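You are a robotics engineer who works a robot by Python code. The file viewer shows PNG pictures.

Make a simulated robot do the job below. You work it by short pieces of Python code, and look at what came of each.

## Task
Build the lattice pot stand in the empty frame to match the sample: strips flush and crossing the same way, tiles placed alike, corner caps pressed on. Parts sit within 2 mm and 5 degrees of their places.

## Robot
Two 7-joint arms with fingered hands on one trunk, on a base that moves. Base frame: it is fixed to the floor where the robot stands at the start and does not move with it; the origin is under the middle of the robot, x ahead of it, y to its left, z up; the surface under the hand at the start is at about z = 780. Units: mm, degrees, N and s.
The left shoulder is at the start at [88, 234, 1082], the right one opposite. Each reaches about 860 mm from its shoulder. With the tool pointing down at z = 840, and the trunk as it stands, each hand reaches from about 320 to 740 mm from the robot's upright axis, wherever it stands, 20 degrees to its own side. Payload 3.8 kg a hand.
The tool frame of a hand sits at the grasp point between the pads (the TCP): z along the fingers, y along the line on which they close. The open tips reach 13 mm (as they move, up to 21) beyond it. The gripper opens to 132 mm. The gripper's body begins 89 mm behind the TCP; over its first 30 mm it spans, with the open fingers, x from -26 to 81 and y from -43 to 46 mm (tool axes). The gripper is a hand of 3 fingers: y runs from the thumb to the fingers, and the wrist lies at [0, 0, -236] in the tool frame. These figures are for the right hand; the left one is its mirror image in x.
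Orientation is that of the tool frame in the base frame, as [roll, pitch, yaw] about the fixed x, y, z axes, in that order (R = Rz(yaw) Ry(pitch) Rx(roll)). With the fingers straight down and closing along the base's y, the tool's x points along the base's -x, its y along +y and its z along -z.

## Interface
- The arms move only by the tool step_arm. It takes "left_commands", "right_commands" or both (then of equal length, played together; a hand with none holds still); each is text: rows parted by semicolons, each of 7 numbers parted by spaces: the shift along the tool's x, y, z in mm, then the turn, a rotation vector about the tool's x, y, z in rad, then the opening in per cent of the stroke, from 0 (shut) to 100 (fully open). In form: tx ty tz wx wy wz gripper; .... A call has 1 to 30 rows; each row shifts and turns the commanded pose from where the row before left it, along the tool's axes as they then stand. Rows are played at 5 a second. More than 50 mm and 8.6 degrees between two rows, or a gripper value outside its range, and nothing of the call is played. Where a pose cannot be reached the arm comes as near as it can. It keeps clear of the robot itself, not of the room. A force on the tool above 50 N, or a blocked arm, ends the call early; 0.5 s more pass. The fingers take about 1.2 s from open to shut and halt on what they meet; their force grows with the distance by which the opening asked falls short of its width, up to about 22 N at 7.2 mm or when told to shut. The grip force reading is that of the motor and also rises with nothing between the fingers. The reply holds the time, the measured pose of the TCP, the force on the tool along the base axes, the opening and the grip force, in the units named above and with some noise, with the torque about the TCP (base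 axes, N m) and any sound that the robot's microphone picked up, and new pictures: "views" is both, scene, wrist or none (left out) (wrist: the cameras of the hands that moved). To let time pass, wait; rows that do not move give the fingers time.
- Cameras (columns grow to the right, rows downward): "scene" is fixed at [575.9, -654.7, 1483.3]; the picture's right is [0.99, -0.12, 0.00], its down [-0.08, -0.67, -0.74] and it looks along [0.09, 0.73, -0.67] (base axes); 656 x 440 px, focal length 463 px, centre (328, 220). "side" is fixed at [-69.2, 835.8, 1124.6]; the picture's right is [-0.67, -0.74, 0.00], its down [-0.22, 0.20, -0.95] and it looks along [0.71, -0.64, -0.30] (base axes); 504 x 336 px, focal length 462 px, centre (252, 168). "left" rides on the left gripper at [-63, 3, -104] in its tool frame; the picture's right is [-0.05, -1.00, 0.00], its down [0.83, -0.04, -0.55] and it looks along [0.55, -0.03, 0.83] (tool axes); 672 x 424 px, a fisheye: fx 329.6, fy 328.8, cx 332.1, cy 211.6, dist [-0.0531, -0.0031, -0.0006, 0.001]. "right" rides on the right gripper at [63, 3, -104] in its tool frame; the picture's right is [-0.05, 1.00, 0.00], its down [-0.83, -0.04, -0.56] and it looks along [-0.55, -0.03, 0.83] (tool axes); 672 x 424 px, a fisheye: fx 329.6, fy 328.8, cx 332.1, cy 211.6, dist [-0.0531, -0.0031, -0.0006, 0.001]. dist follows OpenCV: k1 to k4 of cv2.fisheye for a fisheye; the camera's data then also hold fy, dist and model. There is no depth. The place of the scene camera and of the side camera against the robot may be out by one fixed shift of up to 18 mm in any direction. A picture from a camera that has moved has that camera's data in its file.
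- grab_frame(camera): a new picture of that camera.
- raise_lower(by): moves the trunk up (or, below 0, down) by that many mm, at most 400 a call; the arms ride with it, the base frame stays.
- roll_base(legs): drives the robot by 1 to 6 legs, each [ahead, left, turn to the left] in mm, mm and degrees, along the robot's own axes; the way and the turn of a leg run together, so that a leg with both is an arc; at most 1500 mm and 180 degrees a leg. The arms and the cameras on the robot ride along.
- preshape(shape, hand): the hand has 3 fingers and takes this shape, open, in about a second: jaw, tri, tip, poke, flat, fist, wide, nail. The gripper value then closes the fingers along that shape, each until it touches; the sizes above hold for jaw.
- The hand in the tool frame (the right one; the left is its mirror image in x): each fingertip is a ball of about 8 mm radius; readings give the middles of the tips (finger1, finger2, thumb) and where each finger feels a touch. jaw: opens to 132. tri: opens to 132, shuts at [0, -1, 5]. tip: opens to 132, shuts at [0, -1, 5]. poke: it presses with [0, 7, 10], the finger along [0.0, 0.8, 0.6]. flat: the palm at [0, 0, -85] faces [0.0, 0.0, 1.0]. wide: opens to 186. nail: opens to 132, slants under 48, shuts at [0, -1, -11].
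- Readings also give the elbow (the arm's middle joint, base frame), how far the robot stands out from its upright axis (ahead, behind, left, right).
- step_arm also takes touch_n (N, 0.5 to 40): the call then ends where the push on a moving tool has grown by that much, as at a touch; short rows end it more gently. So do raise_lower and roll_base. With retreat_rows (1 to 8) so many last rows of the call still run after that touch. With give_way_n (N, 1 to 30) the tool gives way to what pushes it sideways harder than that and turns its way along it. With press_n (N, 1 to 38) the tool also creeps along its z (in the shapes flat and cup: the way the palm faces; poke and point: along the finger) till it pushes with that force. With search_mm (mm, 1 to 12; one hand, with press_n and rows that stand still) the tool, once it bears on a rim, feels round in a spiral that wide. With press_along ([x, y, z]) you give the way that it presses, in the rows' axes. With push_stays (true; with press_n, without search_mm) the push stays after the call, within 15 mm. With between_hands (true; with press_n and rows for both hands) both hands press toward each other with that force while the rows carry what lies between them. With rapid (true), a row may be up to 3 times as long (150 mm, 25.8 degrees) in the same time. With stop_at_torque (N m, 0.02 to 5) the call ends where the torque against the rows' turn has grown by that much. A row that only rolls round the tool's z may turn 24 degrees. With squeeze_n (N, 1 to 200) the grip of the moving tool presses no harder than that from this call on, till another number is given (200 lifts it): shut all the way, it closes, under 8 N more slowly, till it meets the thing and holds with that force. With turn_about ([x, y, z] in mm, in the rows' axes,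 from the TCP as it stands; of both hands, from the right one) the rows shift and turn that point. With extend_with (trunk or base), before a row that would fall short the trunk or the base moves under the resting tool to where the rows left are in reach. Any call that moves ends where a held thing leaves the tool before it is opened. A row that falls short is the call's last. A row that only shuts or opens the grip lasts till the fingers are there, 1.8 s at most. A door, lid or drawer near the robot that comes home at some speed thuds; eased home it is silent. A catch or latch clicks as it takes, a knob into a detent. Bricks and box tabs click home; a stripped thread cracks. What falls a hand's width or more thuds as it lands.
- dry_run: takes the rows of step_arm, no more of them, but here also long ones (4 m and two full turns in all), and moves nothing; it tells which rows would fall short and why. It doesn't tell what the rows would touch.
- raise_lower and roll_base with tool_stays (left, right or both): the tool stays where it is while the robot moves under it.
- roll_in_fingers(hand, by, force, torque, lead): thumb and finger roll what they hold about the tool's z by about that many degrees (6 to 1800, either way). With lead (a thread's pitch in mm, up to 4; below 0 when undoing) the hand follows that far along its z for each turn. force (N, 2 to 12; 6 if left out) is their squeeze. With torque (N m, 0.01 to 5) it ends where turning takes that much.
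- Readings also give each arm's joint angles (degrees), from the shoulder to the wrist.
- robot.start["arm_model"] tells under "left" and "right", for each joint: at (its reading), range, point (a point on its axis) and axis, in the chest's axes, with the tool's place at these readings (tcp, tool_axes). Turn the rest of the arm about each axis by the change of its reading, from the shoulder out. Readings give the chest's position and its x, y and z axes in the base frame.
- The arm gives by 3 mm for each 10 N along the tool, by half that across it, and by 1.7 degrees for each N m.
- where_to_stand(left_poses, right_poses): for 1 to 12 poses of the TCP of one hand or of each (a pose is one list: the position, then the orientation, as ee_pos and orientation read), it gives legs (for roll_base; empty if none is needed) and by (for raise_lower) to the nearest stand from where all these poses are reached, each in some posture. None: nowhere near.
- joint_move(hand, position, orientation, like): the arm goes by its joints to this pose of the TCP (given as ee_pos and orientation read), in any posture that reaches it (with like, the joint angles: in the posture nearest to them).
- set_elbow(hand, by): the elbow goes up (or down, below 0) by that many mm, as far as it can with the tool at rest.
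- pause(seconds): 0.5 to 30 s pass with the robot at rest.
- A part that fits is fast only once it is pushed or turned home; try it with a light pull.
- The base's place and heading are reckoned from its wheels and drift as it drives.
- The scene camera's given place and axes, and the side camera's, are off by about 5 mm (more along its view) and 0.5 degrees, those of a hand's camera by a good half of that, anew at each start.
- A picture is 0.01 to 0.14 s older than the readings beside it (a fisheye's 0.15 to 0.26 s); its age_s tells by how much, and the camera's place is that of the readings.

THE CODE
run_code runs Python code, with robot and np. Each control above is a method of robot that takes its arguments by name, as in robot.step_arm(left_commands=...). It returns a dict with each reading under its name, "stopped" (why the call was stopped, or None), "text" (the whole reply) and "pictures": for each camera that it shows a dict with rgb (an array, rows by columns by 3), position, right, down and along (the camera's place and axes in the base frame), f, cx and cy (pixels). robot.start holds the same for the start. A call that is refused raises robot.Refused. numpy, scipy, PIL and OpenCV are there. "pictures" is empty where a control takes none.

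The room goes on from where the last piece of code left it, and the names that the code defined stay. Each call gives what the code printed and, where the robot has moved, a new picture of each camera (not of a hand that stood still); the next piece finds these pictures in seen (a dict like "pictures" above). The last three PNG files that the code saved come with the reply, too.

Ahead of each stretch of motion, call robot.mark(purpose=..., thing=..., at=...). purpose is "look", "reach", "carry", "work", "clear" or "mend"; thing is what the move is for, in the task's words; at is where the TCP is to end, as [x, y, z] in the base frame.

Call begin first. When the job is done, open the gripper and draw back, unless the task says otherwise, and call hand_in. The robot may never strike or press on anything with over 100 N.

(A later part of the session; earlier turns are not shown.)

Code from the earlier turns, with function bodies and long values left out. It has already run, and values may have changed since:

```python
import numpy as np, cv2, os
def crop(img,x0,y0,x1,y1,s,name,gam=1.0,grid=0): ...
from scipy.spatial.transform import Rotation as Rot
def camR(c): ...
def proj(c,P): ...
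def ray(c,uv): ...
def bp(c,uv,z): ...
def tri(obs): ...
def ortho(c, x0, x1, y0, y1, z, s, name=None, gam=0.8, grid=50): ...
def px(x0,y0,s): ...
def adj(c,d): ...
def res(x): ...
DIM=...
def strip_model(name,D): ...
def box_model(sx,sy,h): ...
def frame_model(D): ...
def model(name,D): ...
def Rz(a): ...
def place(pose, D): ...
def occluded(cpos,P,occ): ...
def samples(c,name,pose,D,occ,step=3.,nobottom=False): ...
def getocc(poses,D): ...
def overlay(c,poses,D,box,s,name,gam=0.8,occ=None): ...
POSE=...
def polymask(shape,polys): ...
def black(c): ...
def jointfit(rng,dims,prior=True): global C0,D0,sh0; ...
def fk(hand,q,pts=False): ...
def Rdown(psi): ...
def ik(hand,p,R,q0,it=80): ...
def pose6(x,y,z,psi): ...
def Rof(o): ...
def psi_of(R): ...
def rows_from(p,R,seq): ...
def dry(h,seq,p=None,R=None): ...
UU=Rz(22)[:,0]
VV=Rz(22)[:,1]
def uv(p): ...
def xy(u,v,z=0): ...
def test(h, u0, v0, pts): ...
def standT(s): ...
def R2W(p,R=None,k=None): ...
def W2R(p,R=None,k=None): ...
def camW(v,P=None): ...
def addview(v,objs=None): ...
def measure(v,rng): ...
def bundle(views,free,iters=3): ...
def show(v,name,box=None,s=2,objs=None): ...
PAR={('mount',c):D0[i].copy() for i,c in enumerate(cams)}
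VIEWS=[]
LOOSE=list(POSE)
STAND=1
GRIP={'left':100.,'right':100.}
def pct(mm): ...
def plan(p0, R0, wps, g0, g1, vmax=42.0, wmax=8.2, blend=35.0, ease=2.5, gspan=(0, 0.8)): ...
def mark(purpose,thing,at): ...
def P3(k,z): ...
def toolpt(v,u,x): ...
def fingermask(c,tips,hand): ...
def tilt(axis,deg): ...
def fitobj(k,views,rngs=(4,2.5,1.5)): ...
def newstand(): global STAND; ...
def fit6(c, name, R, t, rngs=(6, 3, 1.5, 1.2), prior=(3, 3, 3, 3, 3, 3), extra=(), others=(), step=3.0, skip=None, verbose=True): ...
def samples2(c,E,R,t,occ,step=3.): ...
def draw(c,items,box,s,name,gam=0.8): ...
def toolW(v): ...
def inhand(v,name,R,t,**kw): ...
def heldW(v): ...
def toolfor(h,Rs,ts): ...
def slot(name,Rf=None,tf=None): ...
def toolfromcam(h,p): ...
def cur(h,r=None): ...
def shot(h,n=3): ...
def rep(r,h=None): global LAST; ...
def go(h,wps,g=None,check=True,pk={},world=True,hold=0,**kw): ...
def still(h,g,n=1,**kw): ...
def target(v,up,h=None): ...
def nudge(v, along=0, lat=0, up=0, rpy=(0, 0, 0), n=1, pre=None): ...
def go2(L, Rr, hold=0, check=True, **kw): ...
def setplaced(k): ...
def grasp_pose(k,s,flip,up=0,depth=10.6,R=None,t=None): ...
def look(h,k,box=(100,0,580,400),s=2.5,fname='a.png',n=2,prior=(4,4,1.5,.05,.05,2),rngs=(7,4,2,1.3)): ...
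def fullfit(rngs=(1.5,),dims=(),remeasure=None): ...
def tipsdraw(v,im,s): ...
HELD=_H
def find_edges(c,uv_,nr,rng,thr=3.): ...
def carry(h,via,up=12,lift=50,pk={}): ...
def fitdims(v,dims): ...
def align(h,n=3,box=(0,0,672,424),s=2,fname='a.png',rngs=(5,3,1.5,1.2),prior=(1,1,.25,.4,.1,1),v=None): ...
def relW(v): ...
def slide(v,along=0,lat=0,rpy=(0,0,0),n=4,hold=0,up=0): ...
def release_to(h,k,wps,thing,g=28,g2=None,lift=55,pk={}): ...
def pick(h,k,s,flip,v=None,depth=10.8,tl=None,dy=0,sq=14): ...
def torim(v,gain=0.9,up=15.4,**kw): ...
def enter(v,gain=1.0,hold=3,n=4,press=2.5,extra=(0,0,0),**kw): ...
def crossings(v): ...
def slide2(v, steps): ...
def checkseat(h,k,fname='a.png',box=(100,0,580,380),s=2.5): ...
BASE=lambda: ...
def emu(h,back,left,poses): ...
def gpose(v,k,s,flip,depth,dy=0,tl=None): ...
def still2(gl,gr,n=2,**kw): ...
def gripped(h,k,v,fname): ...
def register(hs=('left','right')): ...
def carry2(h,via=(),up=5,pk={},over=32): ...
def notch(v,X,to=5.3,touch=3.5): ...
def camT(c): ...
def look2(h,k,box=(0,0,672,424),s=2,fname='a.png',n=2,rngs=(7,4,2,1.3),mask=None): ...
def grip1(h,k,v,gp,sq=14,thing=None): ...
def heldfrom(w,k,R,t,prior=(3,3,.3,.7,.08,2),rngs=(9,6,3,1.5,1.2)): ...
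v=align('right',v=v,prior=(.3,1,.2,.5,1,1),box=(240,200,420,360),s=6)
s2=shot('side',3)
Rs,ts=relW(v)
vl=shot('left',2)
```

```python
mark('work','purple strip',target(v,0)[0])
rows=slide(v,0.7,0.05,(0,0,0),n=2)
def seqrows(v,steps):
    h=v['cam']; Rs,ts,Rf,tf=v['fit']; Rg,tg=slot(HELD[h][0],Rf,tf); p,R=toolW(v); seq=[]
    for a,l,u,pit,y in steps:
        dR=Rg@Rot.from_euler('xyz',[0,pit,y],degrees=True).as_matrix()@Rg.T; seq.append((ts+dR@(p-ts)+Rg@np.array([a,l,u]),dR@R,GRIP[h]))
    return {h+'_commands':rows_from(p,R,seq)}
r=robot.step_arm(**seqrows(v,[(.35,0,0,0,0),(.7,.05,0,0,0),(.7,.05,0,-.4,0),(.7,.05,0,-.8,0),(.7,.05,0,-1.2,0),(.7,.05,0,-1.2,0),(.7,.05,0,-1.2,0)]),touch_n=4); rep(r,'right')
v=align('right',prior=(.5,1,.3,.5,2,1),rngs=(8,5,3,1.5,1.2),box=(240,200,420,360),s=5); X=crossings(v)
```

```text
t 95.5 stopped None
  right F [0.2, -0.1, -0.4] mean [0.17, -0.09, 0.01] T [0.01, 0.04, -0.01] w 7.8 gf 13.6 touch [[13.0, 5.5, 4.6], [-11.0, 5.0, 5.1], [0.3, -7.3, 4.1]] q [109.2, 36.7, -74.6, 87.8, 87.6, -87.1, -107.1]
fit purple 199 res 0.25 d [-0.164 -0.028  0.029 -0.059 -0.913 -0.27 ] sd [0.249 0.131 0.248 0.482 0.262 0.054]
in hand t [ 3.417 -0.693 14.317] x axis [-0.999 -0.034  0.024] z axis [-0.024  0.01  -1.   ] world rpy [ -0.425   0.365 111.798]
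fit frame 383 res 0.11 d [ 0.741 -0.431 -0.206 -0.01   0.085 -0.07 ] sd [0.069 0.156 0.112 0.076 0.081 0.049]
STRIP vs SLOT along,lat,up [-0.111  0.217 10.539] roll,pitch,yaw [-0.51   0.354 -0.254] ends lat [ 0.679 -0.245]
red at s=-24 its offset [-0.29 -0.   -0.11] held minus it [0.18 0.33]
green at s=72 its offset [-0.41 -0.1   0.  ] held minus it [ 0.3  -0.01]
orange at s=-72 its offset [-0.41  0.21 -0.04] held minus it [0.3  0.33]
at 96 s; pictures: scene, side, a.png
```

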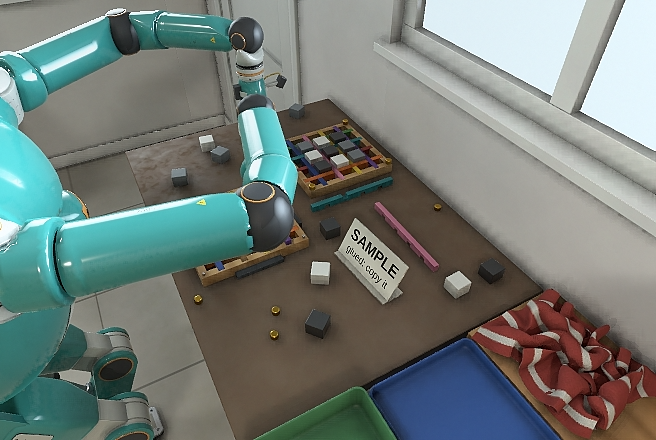

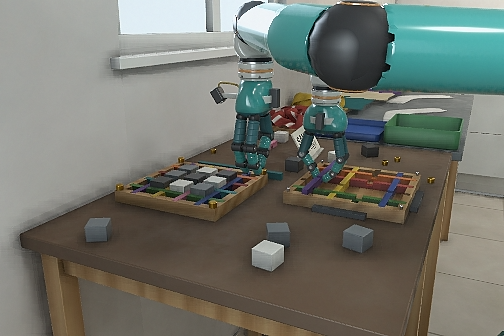

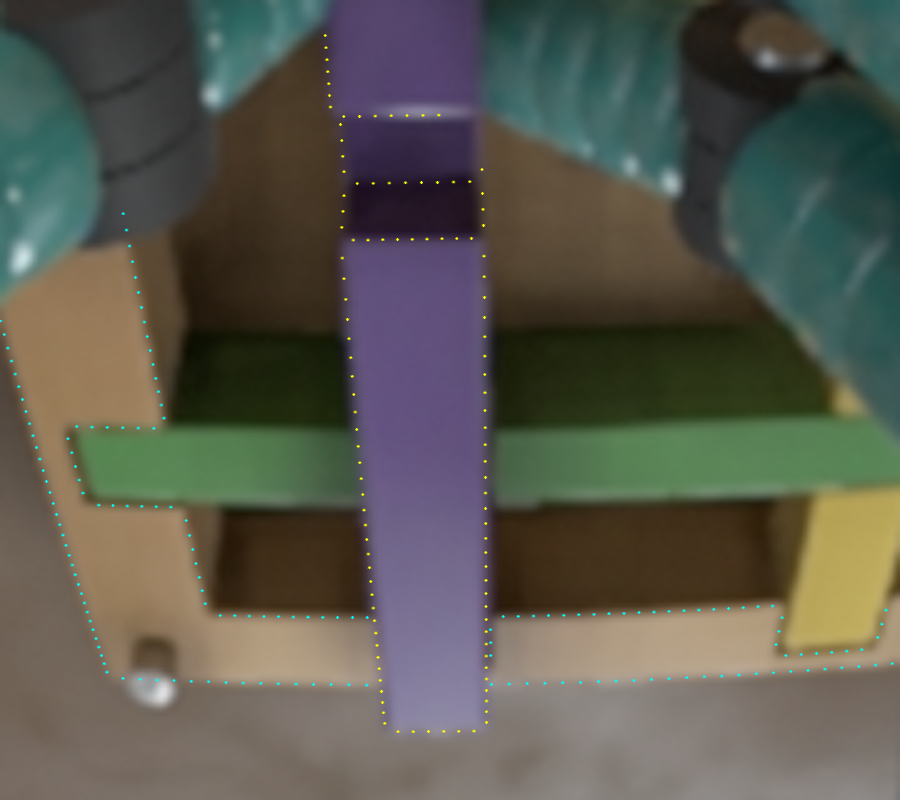

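```python
def notch(v,X,to=5.3,touch=3.5,gain=1.):
    h=v['cam']; a,l=-gain*(X.max(0)+X.min(0))/2; dz=to-v['d'][2]; n=int(np.ceil(abs(dz)/1.4))
    st=[(a*min(1,(i+1)/2),l*min(1,(i+1)/2),dz*(i+1)/n,0) for i in range(n)]
    r=robot.step_arm(**slide2(v,st+st[-1:]),touch_n=touch); rep(r,h)
    v=align(h,prior=(.5,1,.4,.5,2,1),rngs=(8,5,3,1.5,1.2),fname=None); return v,crossings(v)
v,X=notch(v,X,to=4.0,gain=0.7)
if v['d'][2]+abs(np.radians(v['e'][1]))*72<6.8:
    mark('clear','purple strip',R2W(cur('right')[0])+[0,0,50])
    r=still('right',pct(16),2); checkseat('right','purple')
    s2=shot('side',3); crop(s2['f32'],280,150,430,225,8,'b.png',0.9)
```

```text
t 97.0 stopped None
  right F [0.4, 0.2, 0.0] mean None T [0.0, 0.0, -0.02] w 7.8 gf 13.9 touch [[11.7, 4.4, 3.7], [-11.3, 5.3, 5.3], [0.6, -7.6, 3.9]] q [108.6, 36.6, -74.8, 87.7, 87.1, -86.6, -107.2]
fit purple 200 res 0.28 d [-0.088  0.047  0.008 -0.053 -0.464  0.196] sd [0.27  0.13  0.301 0.48  0.245 0.055]
in hand t [ 3.503 -0.643 14.308] x axis [-0.999 -0.03   0.016] z axis [-0.016  0.011 -1.   ] world rpy [ -0.482  -0.065 112.077]
fit frame 353 res 0.10 d [-0.344 -1.36  -0.728 -0.045  0.053  0.012] sd [0.071 0.173 0.113 0.079 0.078 0.051]
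STRIP vs SLOT along,lat,up [-0.831 -0.19   4.694] roll,pitch,yaw [-0.535 -0.11  -0.056] ends lat [-0.088 -0.292]
red at s=-24 its offset [-0.33  0.08 -0.19] held minus it [-0.5  -0.25]
green at s=72 its offset [-0.33  0.37 -0.02] held minus it [-0.5  -0.63]
orange at s=-72 its offset [-0.39  0.14 -0.06] held minus it [-0.44 -0.26]
t 98.1 stopped None
  right F [-0.4, 0.1, -0.4] mean [-0.12, -0.12, -0.16] T [0.03, 0.0, -0.05] w 18.2 gf 0.1 touch None q [108.6, 36.6, -74.8, 87.7, 87.1, -86.6, -107.2]
fit frame 385 res 0.12 d [-0.396 -1.385 -0.273 -0.048  0.026  0.008] sd [0.07  0.165 0.112 0.077 0.078 0.05 ]
fit purple 215 res 0.22 d [-0.026 -0.236 -0.569  0.03  -0.713  0.008] sd [0.355 0.09  0.462 0.295 0.257 0.055]
at 98 s; pictures: scene, right, side, a.png, b.png
```

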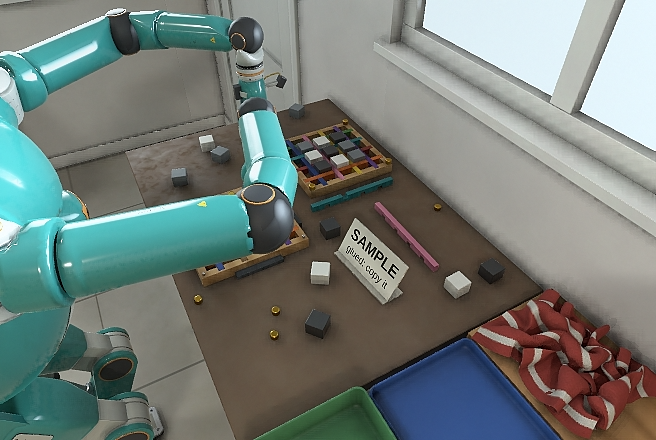

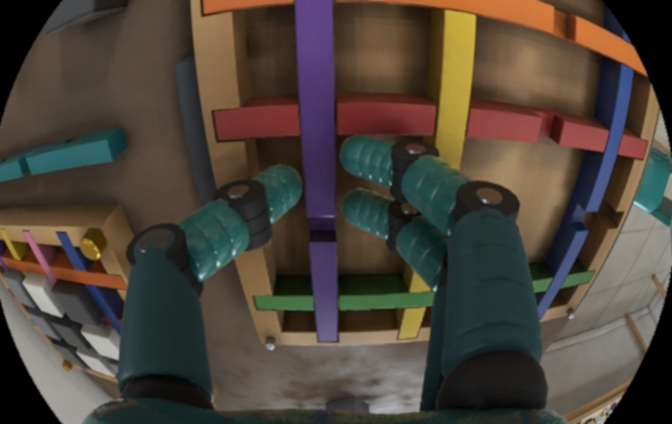

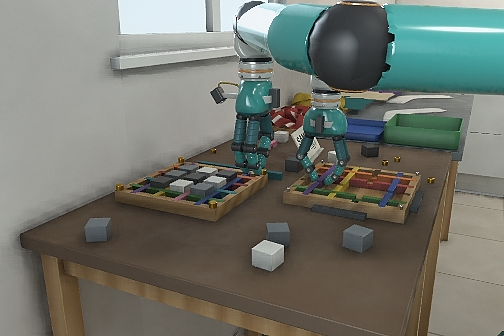

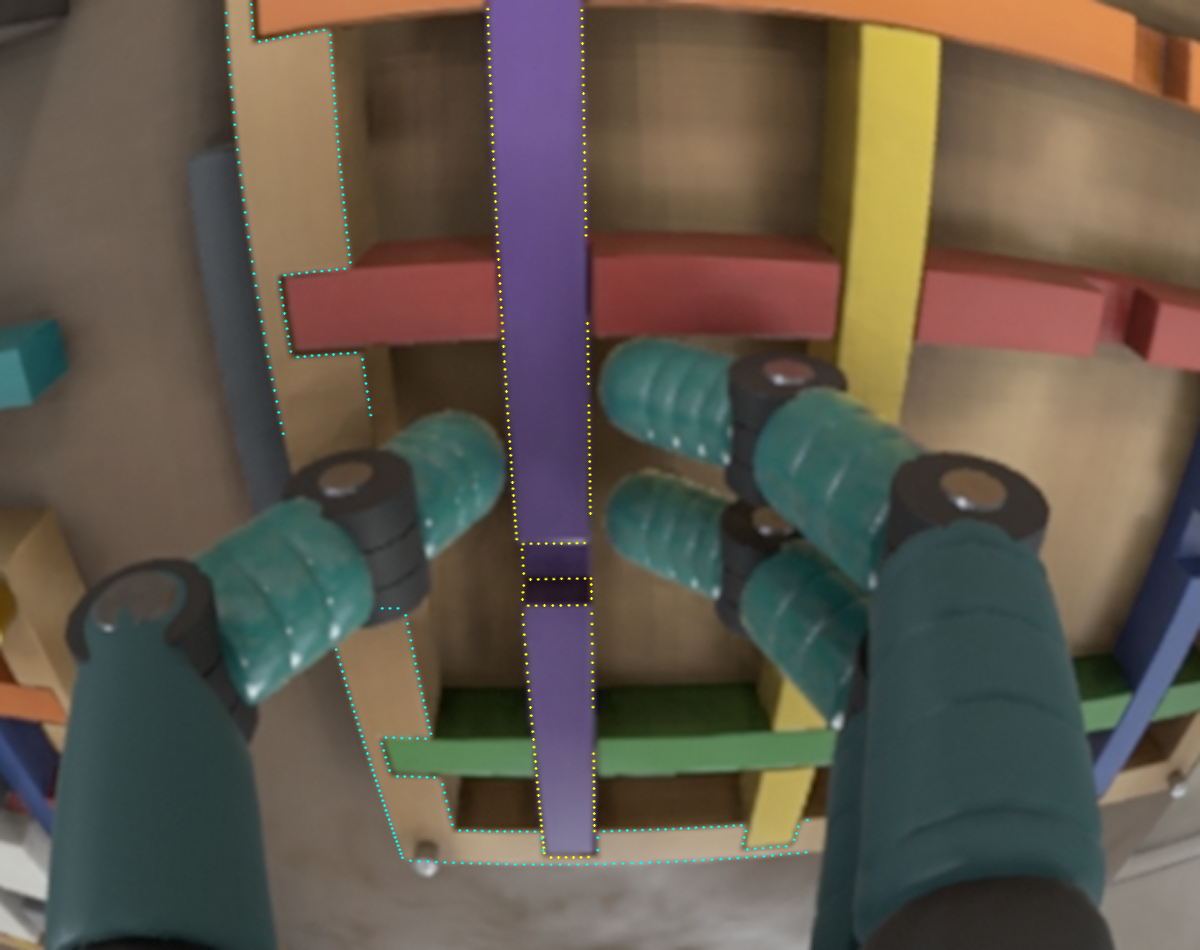

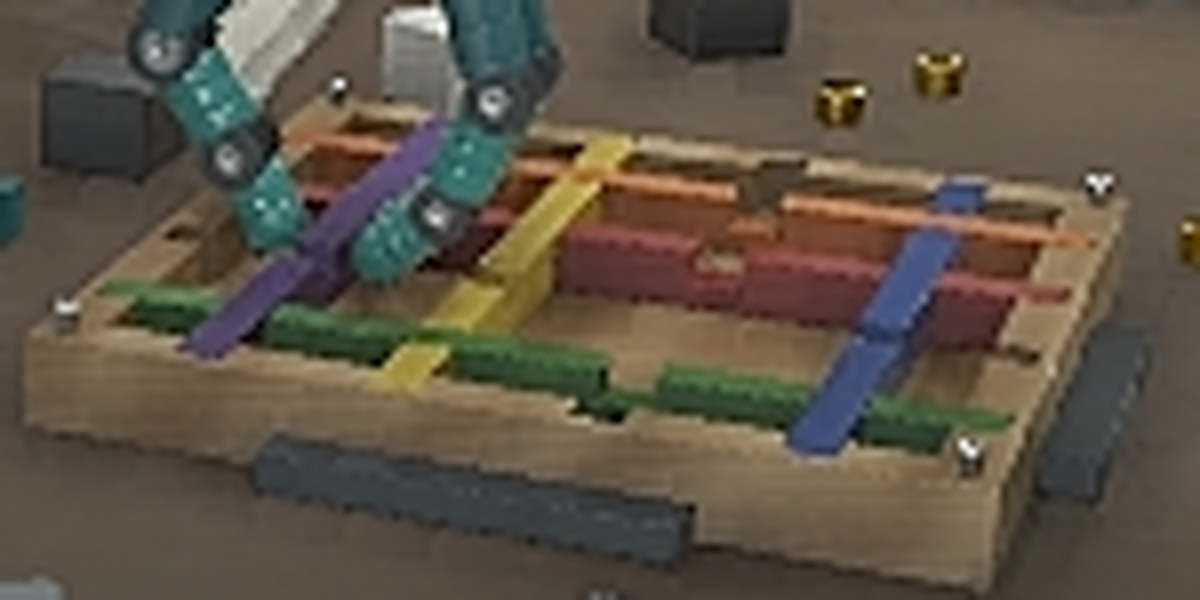

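```python
setplaced('purple'); del HELD['right']
pr,Rr_=R2W(*cur('right'))
mark('clear','purple strip',xy(580,-200,895))
r=go('right',[(pr+[0,0,55],Rr_),(xy(580,-200,895),Rdown(291.6))],g=pct(28),pk=dict(gspan=(.3,.9)))
TL=tilt(UU,3.0)   # top of the hand leans to the right, away from the sample
print((TL@Rdown(202))[:,2]@VV)
vt={'obj':place(POSE['teal'],DIM)}; pt,Rt_=gpose(vt,'teal',-3,True,11.3+32,dy=-1,tl=TL)
pp,Rp=grasp_pose('pink',0,True,up=32)
mark('reach','teal strip and pink strip',pt-[0,0,32])
r=robot.roll_base(legs=[[107,0,0]]); rep(r); newstand(); print(BASE(),uv(BASE()[0]))
r=go2(dict(wps=[(pt+[0,0,45],Rt_),(pt,Rt_)],g=pct(21),delay=1),dict(wps=[(pp+[0,0,67],Rp),(pp,Rp)]),hold=1)
if r:
    vs=register(); show(vs[0],'a.png'); show(vs[1],'b.png')
```

```text
t 99.8 stopped None
  right F [-0.7, 0.8, -0.1] mean None T [0.0, 0.01, 0.01] w 27.9 gf 0.1 touch None q [113.1, 51.7, -70.3, 85.1, 94.3, -94.6, -120.9]
  rows 6 uvz [ 580.1 -199.6  894.9] psi 291.9 err [-0.06  0.45 -0.06] [0.12 0.04 0.31]
0.052335956242943835
t 101.3 stopped None
  left F [0.2, 0.7, 0.1] mean None T [-0.01, 0.01, 0.01] w 19.3 gf 0.0 touch None q [107.4, 60.6, -67.9, 86.3, -87.4, 94.1, -40.0]
  right F [-0.4, 0.4, -0.3] mean None T [0.01, 0.02, 0.0] w 27.9 gf 0.1 touch None q [113.1, 51.7, -70.3, 85.2, 94.2, -94.6, -120.8]
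(array([145.6, -40.4,   0. ]), 22.3) [119.864 -92.001]
t 103.5 stopped None
  left F [-0.4, 0.5, -0.5] mean None T [-0.01, 0.0, 0.01] w 19.9 gf 0.0 touch None q [114.8, 22.2, -73.7, 51.2, -93.7, 91.8, -36.5]
  right F [-0.4, -0.4, 0.3] mean None T [0.02, 0.02, -0.01] w 27.9 gf 0.2 touch None q [107.1, 49.8, -72.4, 65.5, 89.8, -88.6, -140.5]
  rows {'left': 9, 'right': 6}
stand [-1.322  0.79  -0.193] [0.2, 0.23] [array([-0.085, -0.307, -0.849, -0.003, -0.043, -0.033]), array([ 0.718, -0.364,  0.307, -0.013,  0.008, -0.009])]
at 104 s; pictures: scene, right, left, side, a.png, b.png
```

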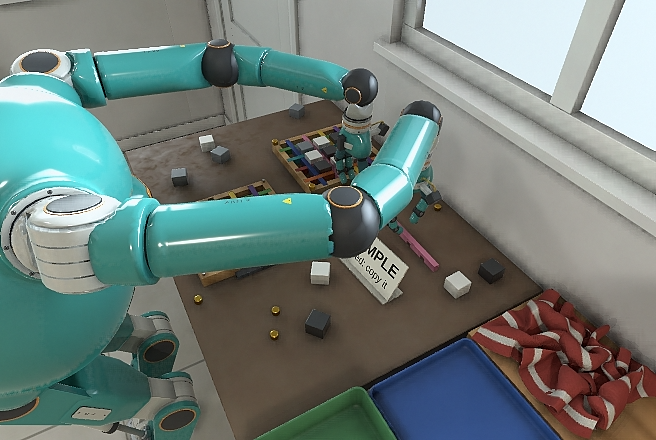

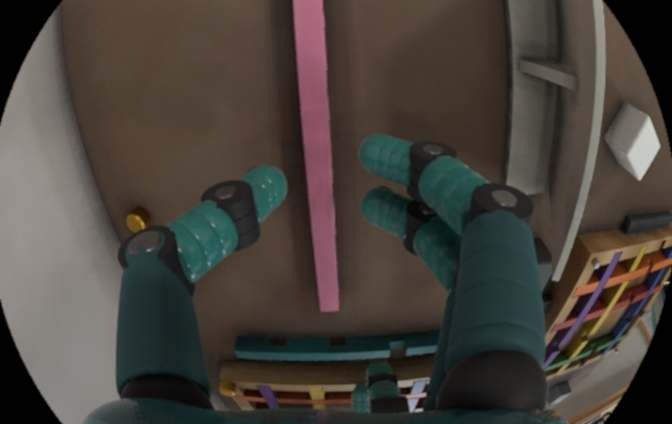

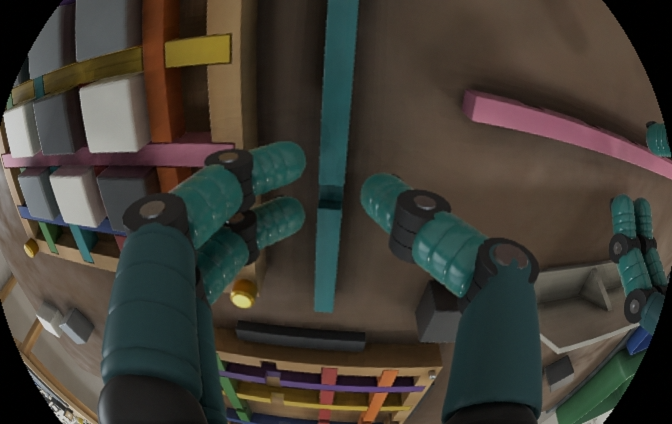

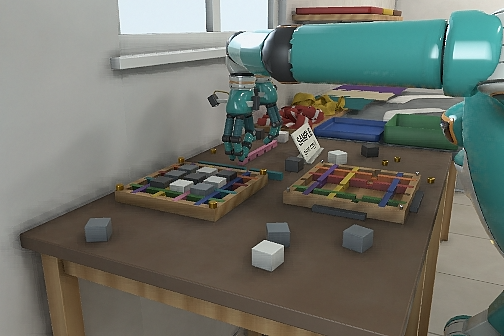

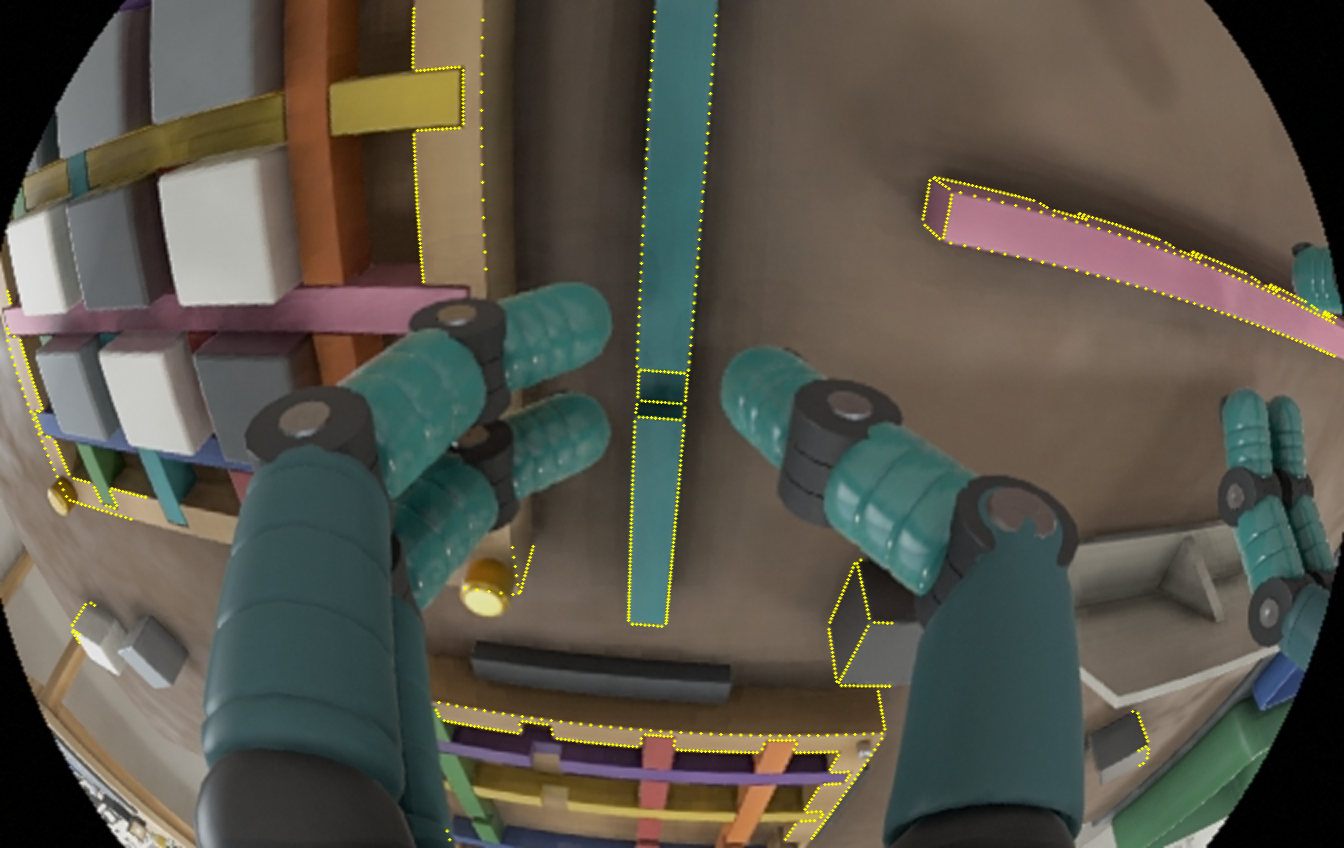

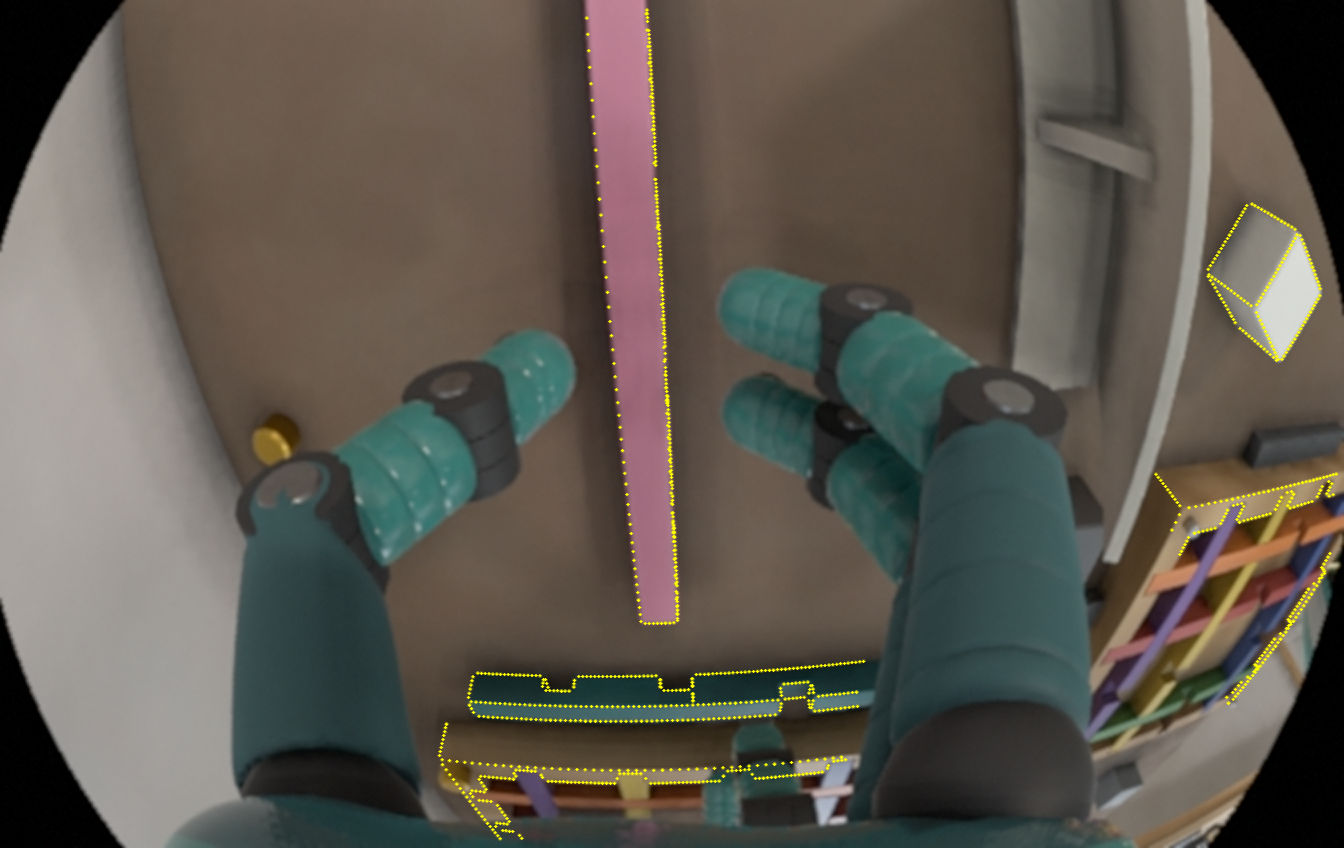

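```python
fullfit((1.5,),remeasure=VIEWS[-2:]); print(PAR['stand',STAND],POSE['frame'],POSE['teal'],POSE['pink'],PAR['mount','left'],PAR['mount','right'])
def objview(v,k):
    u=dict(v); del u['id']; c0=camW(u); c=camW(v); A=camT(c0)[0]@camT(c)[0].T; R,t=place(POSE[k],DIM); u['obj']=(A@R,camT(c0)[1]+A@(t-camT(c)[1])); return u
gl=gpose(objview(vs[0],'teal'),'teal',-3,True,11.6,dy=-0.5,tl=TL); gr=gpose(objview(vs[1],'pink'),'pink',0,True,12.0)
pk=dict(vmax=12,ease=1.5)
r=go2(dict(wps=[gl],pk=pk),dict(wps=[gr],pk=pk),touch_n=4)
def ontable(h,k):
    w=addview(shot(h,3),[o for o in LOOSE if o not in('teal','pink') or o!=k])
    for rng in(6,4,2.5,1.5):
        measure(w,rng); e=bundle([w],[('jit',w['id'])])
    print('jit',PAR['jit',w['id']],e); return w
if r and not r['stopped']:
    r=still2(0,0,squeeze_n=14)
    LOOSE.remove('teal');LOOSE.remove('pink')
    wl=ontable('left','teal'); heldfrom(wl,'teal',*place(POSE['teal'],DIM),prior=(1,3,.3,1,.08,2))
    wr=ontable('right','pink'); heldfrom(wr,'pink',*place(POSE['pink'],DIM),prior=(.5,3,.3,.7,.08,2))
    for w_,f in((wl,'a.png'),(wr,'b.png')):
        u=dict(w_); del u['id']; draw(camW(u),[(HELD[u['cam']][0],*heldW(u))],(200,0,460,400),2.5,f); print(HELD[u['cam']][1])
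```

```text
resid px [0.1, 0.15, 0.14, 0.22, 0.17, 0.22, 0.21, 0.23, 0.19, 0.14, 0.2, 0.31, 0.23, 0.29, 0.36, 0.38, 0.17, 0.23]
[-1.212  0.885 -0.194] [455.259  91.335  22.116] [720.644 180.653  22.014] [809.019  33.561 111.715] [ 1.338 -0.861  3.551  0.263  0.129 -0.121] [ 3.951  2.454 -0.471  0.119  0.173 -0.27 ]
t 105.3 stopped None
  left F [0.6, 0.1, 1.6] mean None T [0.03, 0.02, -0.04] w 19.9 gf 0.1 touch [[-11.2, 41.1, -4.8], [12.6, 41.0, -4.5], None] q [112.4, 20.5, -74.9, 48.9, -95.0, 88.9, -37.6]
  right F [0.8, 0.2, -0.3] mean None T [0.05, -0.04, 0.0] w 27.9 gf 0.1 touch None q [104.4, 48.3, -72.8, 64.0, 88.2, -85.9, -140.8]
  rows {'left': 4, 'right': 4}
t 106.8 stopped None
  left F [0.0, -0.5, 0.0] mean [0.23, -0.19, 0.19] T [0.02, 0.0, -0.02] w 8.3 gf 14.1 touch [[-12.3, 5.7, 5.4], [11.0, 5.4, 3.8], [-0.6, -6.2, 4.1]] q [112.4, 20.6, -74.9, 49.0, -95.0, 88.8, -37.6]
  right F [-0.3, 0.3, 0.1] mean [-0.11, -0.04, 0.3] T [-0.02, -0.03, -0.01] w 9.7 gf 14.2 touch [[11.0, 6.0, 5.0], [-11.8, 6.8, 3.7], [-0.4, -6.1, 3.5]] q [104.4, 48.4, -72.7, 64.0, 88.2, -86.0, -140.8]
jit [ 0.316  0.388 -0.005  0.03  -0.007 -0.023] [0.18]
fit teal 198 res 0.17 d [-0.246 -1.582  0.053  0.062  0.003  0.165] sd [0.271 0.219 0.262 0.85  0.079 0.045]
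held [-2.361 -2.329 15.558]
jit [-0.521 -1.276 -0.506 -0.016 -0.021 -0.045] [0.49]
fit pink 106 res 0.10 d [-0.     1.168  0.04   0.222  0.001  0.2  ] sd [0.5   0.119 0.295 0.487 0.08  0.059]
held [-0.164  1.038 16.733]
[[-1.     0.002 -0.001]
 [ 0.002  0.999  0.05 ]
 [ 0.001  0.05  -0.999]]
[[-1.     0.008  0.001]
 [ 0.008  1.    -0.004]
 [-0.001 -0.004 -1.   ]]
at 107 s; pictures: scene, right, left, side, a.png, b.png
```

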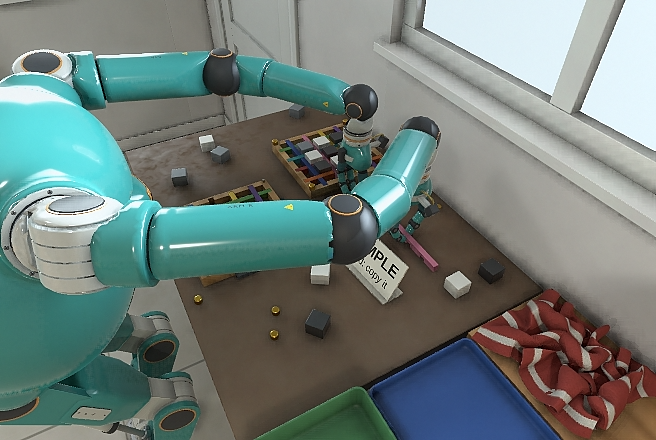

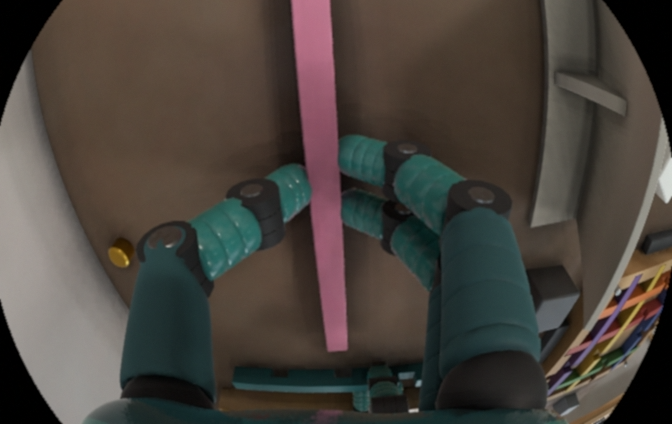

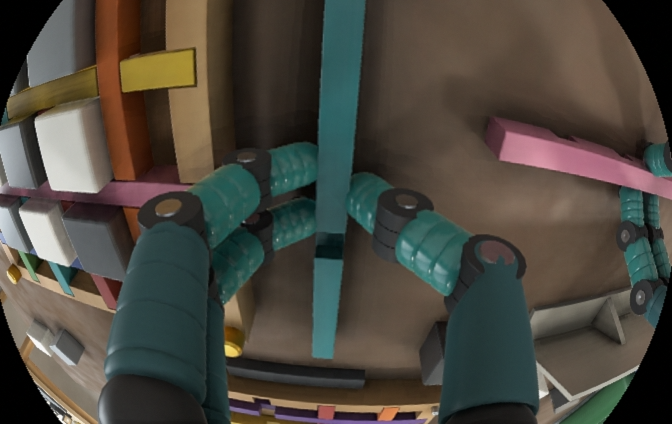

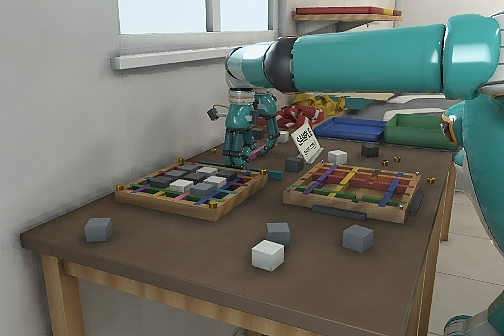

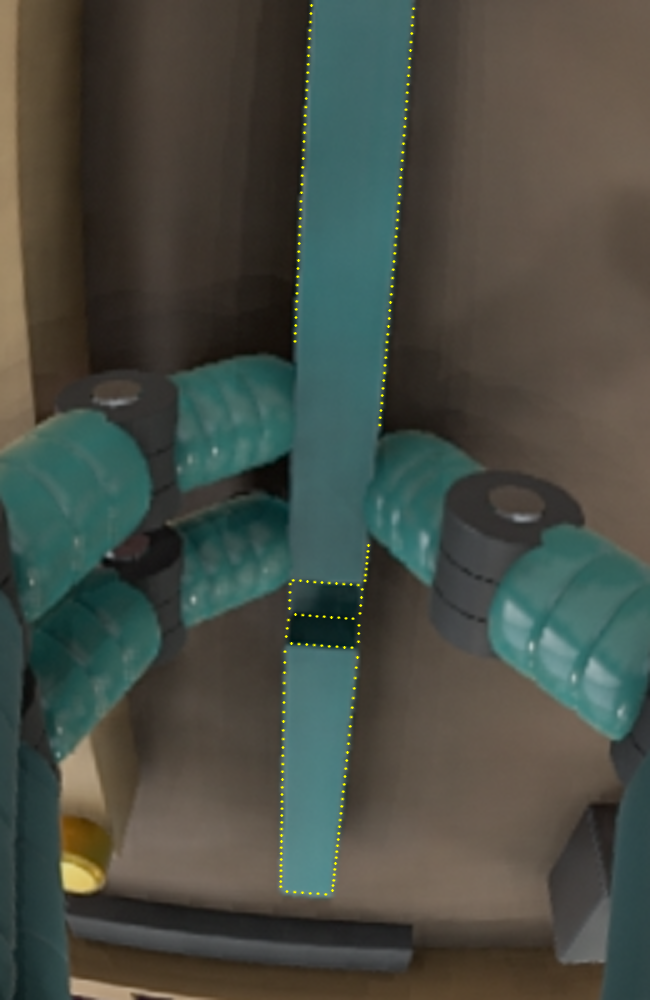

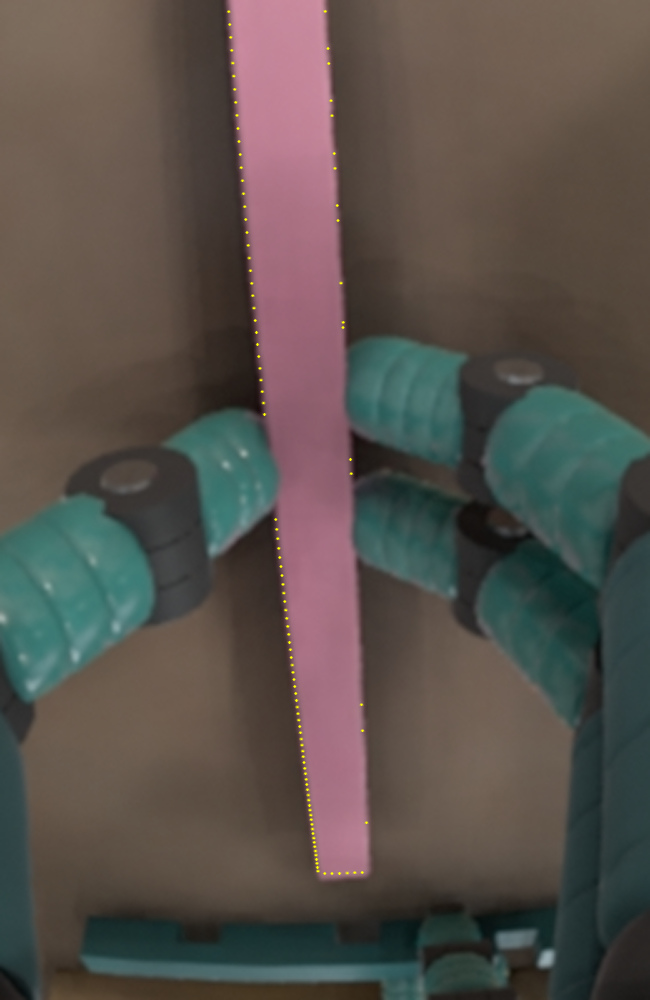

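```python
print(POSE['teal'],POSE['pink'])
for w_ in VIEWS[:-2]:
    w_['objs']=[o for o in w_['objs'] if o not in('teal','pink')]; w_['M']=[m for m in w_['M'] if m[0] not in('teal','pink')]
wl['objs']=LOOSE+['teal','pink']; wr['objs']=[o for o in LOOSE if o not in('w2',)]+['teal','pink']
wr['mask']|=polymask((424,672),[[(350,360),(410,360),(410,424),(350,424)],[(535,0),(672,0),(672,200),(590,290),(560,290),(575,225),(530,228)]])
P_old=POSE['pink'].copy()
for rng in(5,3,2,1.5,1.2):
    measure(wl,rng);measure(wr,rng); e=bundle([wl,wr],[('jit',wl['id']),('jit',wr['id']),('pose','teal'),('pose','pink')])
print(e,PAR['jit',wl['id']],PAR['jit',wr['id']],POSE['teal'],POSE['pink'],Rz(P_old[2]).T@np.r_[(POSE['pink']-P_old)[:2],0])
show(wr,'a.png'); show(wl,'b.png')
heldfrom(wl,'teal',*place(POSE['teal'],DIM),prior=(.3,1,.2,1,.08,1),rngs=(3,1.5,1.2))
heldfrom(wr,'pink',*place(POSE['pink'],DIM),prior=(.3,1,.2,.7,.08,1),rngs=(3,2,1.5))
```

```text
[720.644 180.653  22.014] [809.019  33.561 111.715]
[0.21, 0.19] [ 0.285  0.33   0.059  0.012 -0.01  -0.028] [-0.656 -1.111  0.516  0.013 -0.013  0.011] [720.879 179.071  22.181] [808.107  32.861 111.92 ] [-0.312  1.106  0.   ]
fit teal 197 res 0.17 d [0.014 0.002 0.012 0.029 0.005 0.001] sd [0.188 0.214 0.174 0.833 0.079 0.045]
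held [-2.273 -2.34  15.534]
fit pink 111 res 0.09 d [ 0.031 -0.042  0.03   0.063 -0.006 -0.04 ] sd [0.297 0.112 0.196 0.46  0.08  0.057]
held [ 0.751  1.065 15.952]
at 107 s; pictures: a.png, b.png
```

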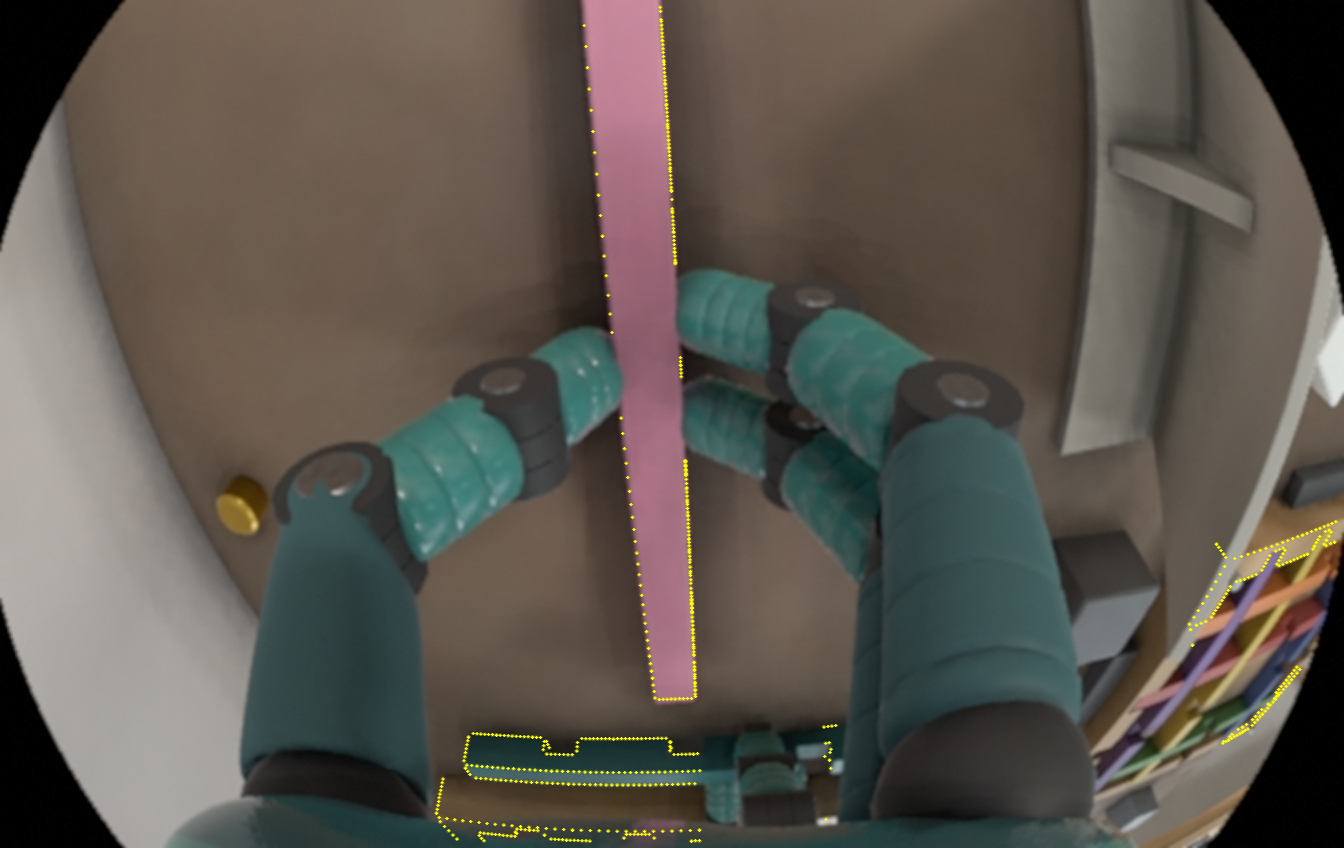

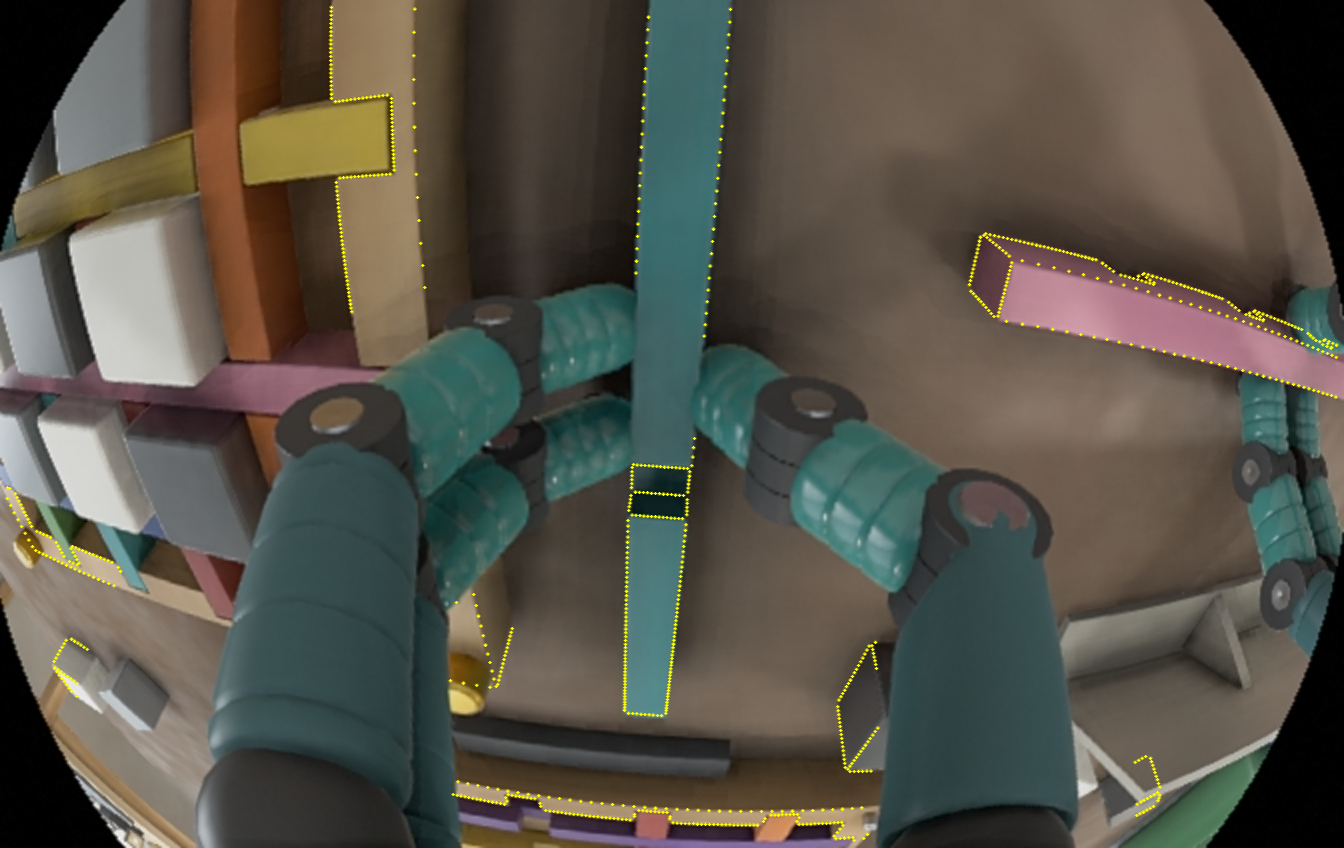

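```python
for w_ in (wl,wr):
    w_['objs']=[o for o in w_['objs'] if o not in('teal','pink')]; w_['M']=[m for m in w_['M'] if m[0] not in('teal','pink')]
r=carry('left',lambda p,R,ph,Rh:[],up=5,lift=55)
if r: v=align('left'); X=crossings(v)
```

```text
t 109.4 stopped None
  left F [-0.1, 0.3, -0.9] mean [0.51, -0.04, -0.37] T [0.01, -0.01, 0.01] w 7.7 gf 13.9 touch [[-12.2, 5.6, 4.5], [11.9, 6.3, 5.4], [0.5, -5.8, 3.4]] q [107.1, 40.3, -72.3, 126.2, -92.3, 94.6, 19.0]
  rows 12 uvz [455.6 -60.5 826.3] psi 202.0 err [1.57 0.41 2.23] [0.15 0.3  0.01]
fit teal 221 res 0.21 d [ 0.304 -0.059  0.017  0.03   0.004 -0.122] sd [0.229 0.104 0.218 0.384 0.092 0.046]
in hand t [-2.577 -2.397 15.515] x axis [-1.    -0.     0.001] z axis [-0.001  0.05  -0.999] world rpy [ 0.281  0.223 22.003]
fit frame 443 res 0.11 d [-0.405  0.315  0.675  0.024  0.125  0.055] sd [0.095 0.105 0.064 0.083 0.05  0.048]
STRIP vs SLOT along,lat,up [ 2.214 -0.51  21.656] roll,pitch,yaw [ 0.258  0.098 -0.169] ends lat [-0.203 -0.816]
yellow at s=24 its offset [-0.15 -0.18 -0.21] held minus it [ 2.37 -0.4 ]
blue at s=-72 its offset [-0.08 -0.    0.02] held minus it [ 2.29 -0.3 ]
purple at s=72 its offset [-0.07  0.27  0.09] held minus it [ 2.28 -1.  ]
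at 109 s; pictures: scene, left, side, a.png
```

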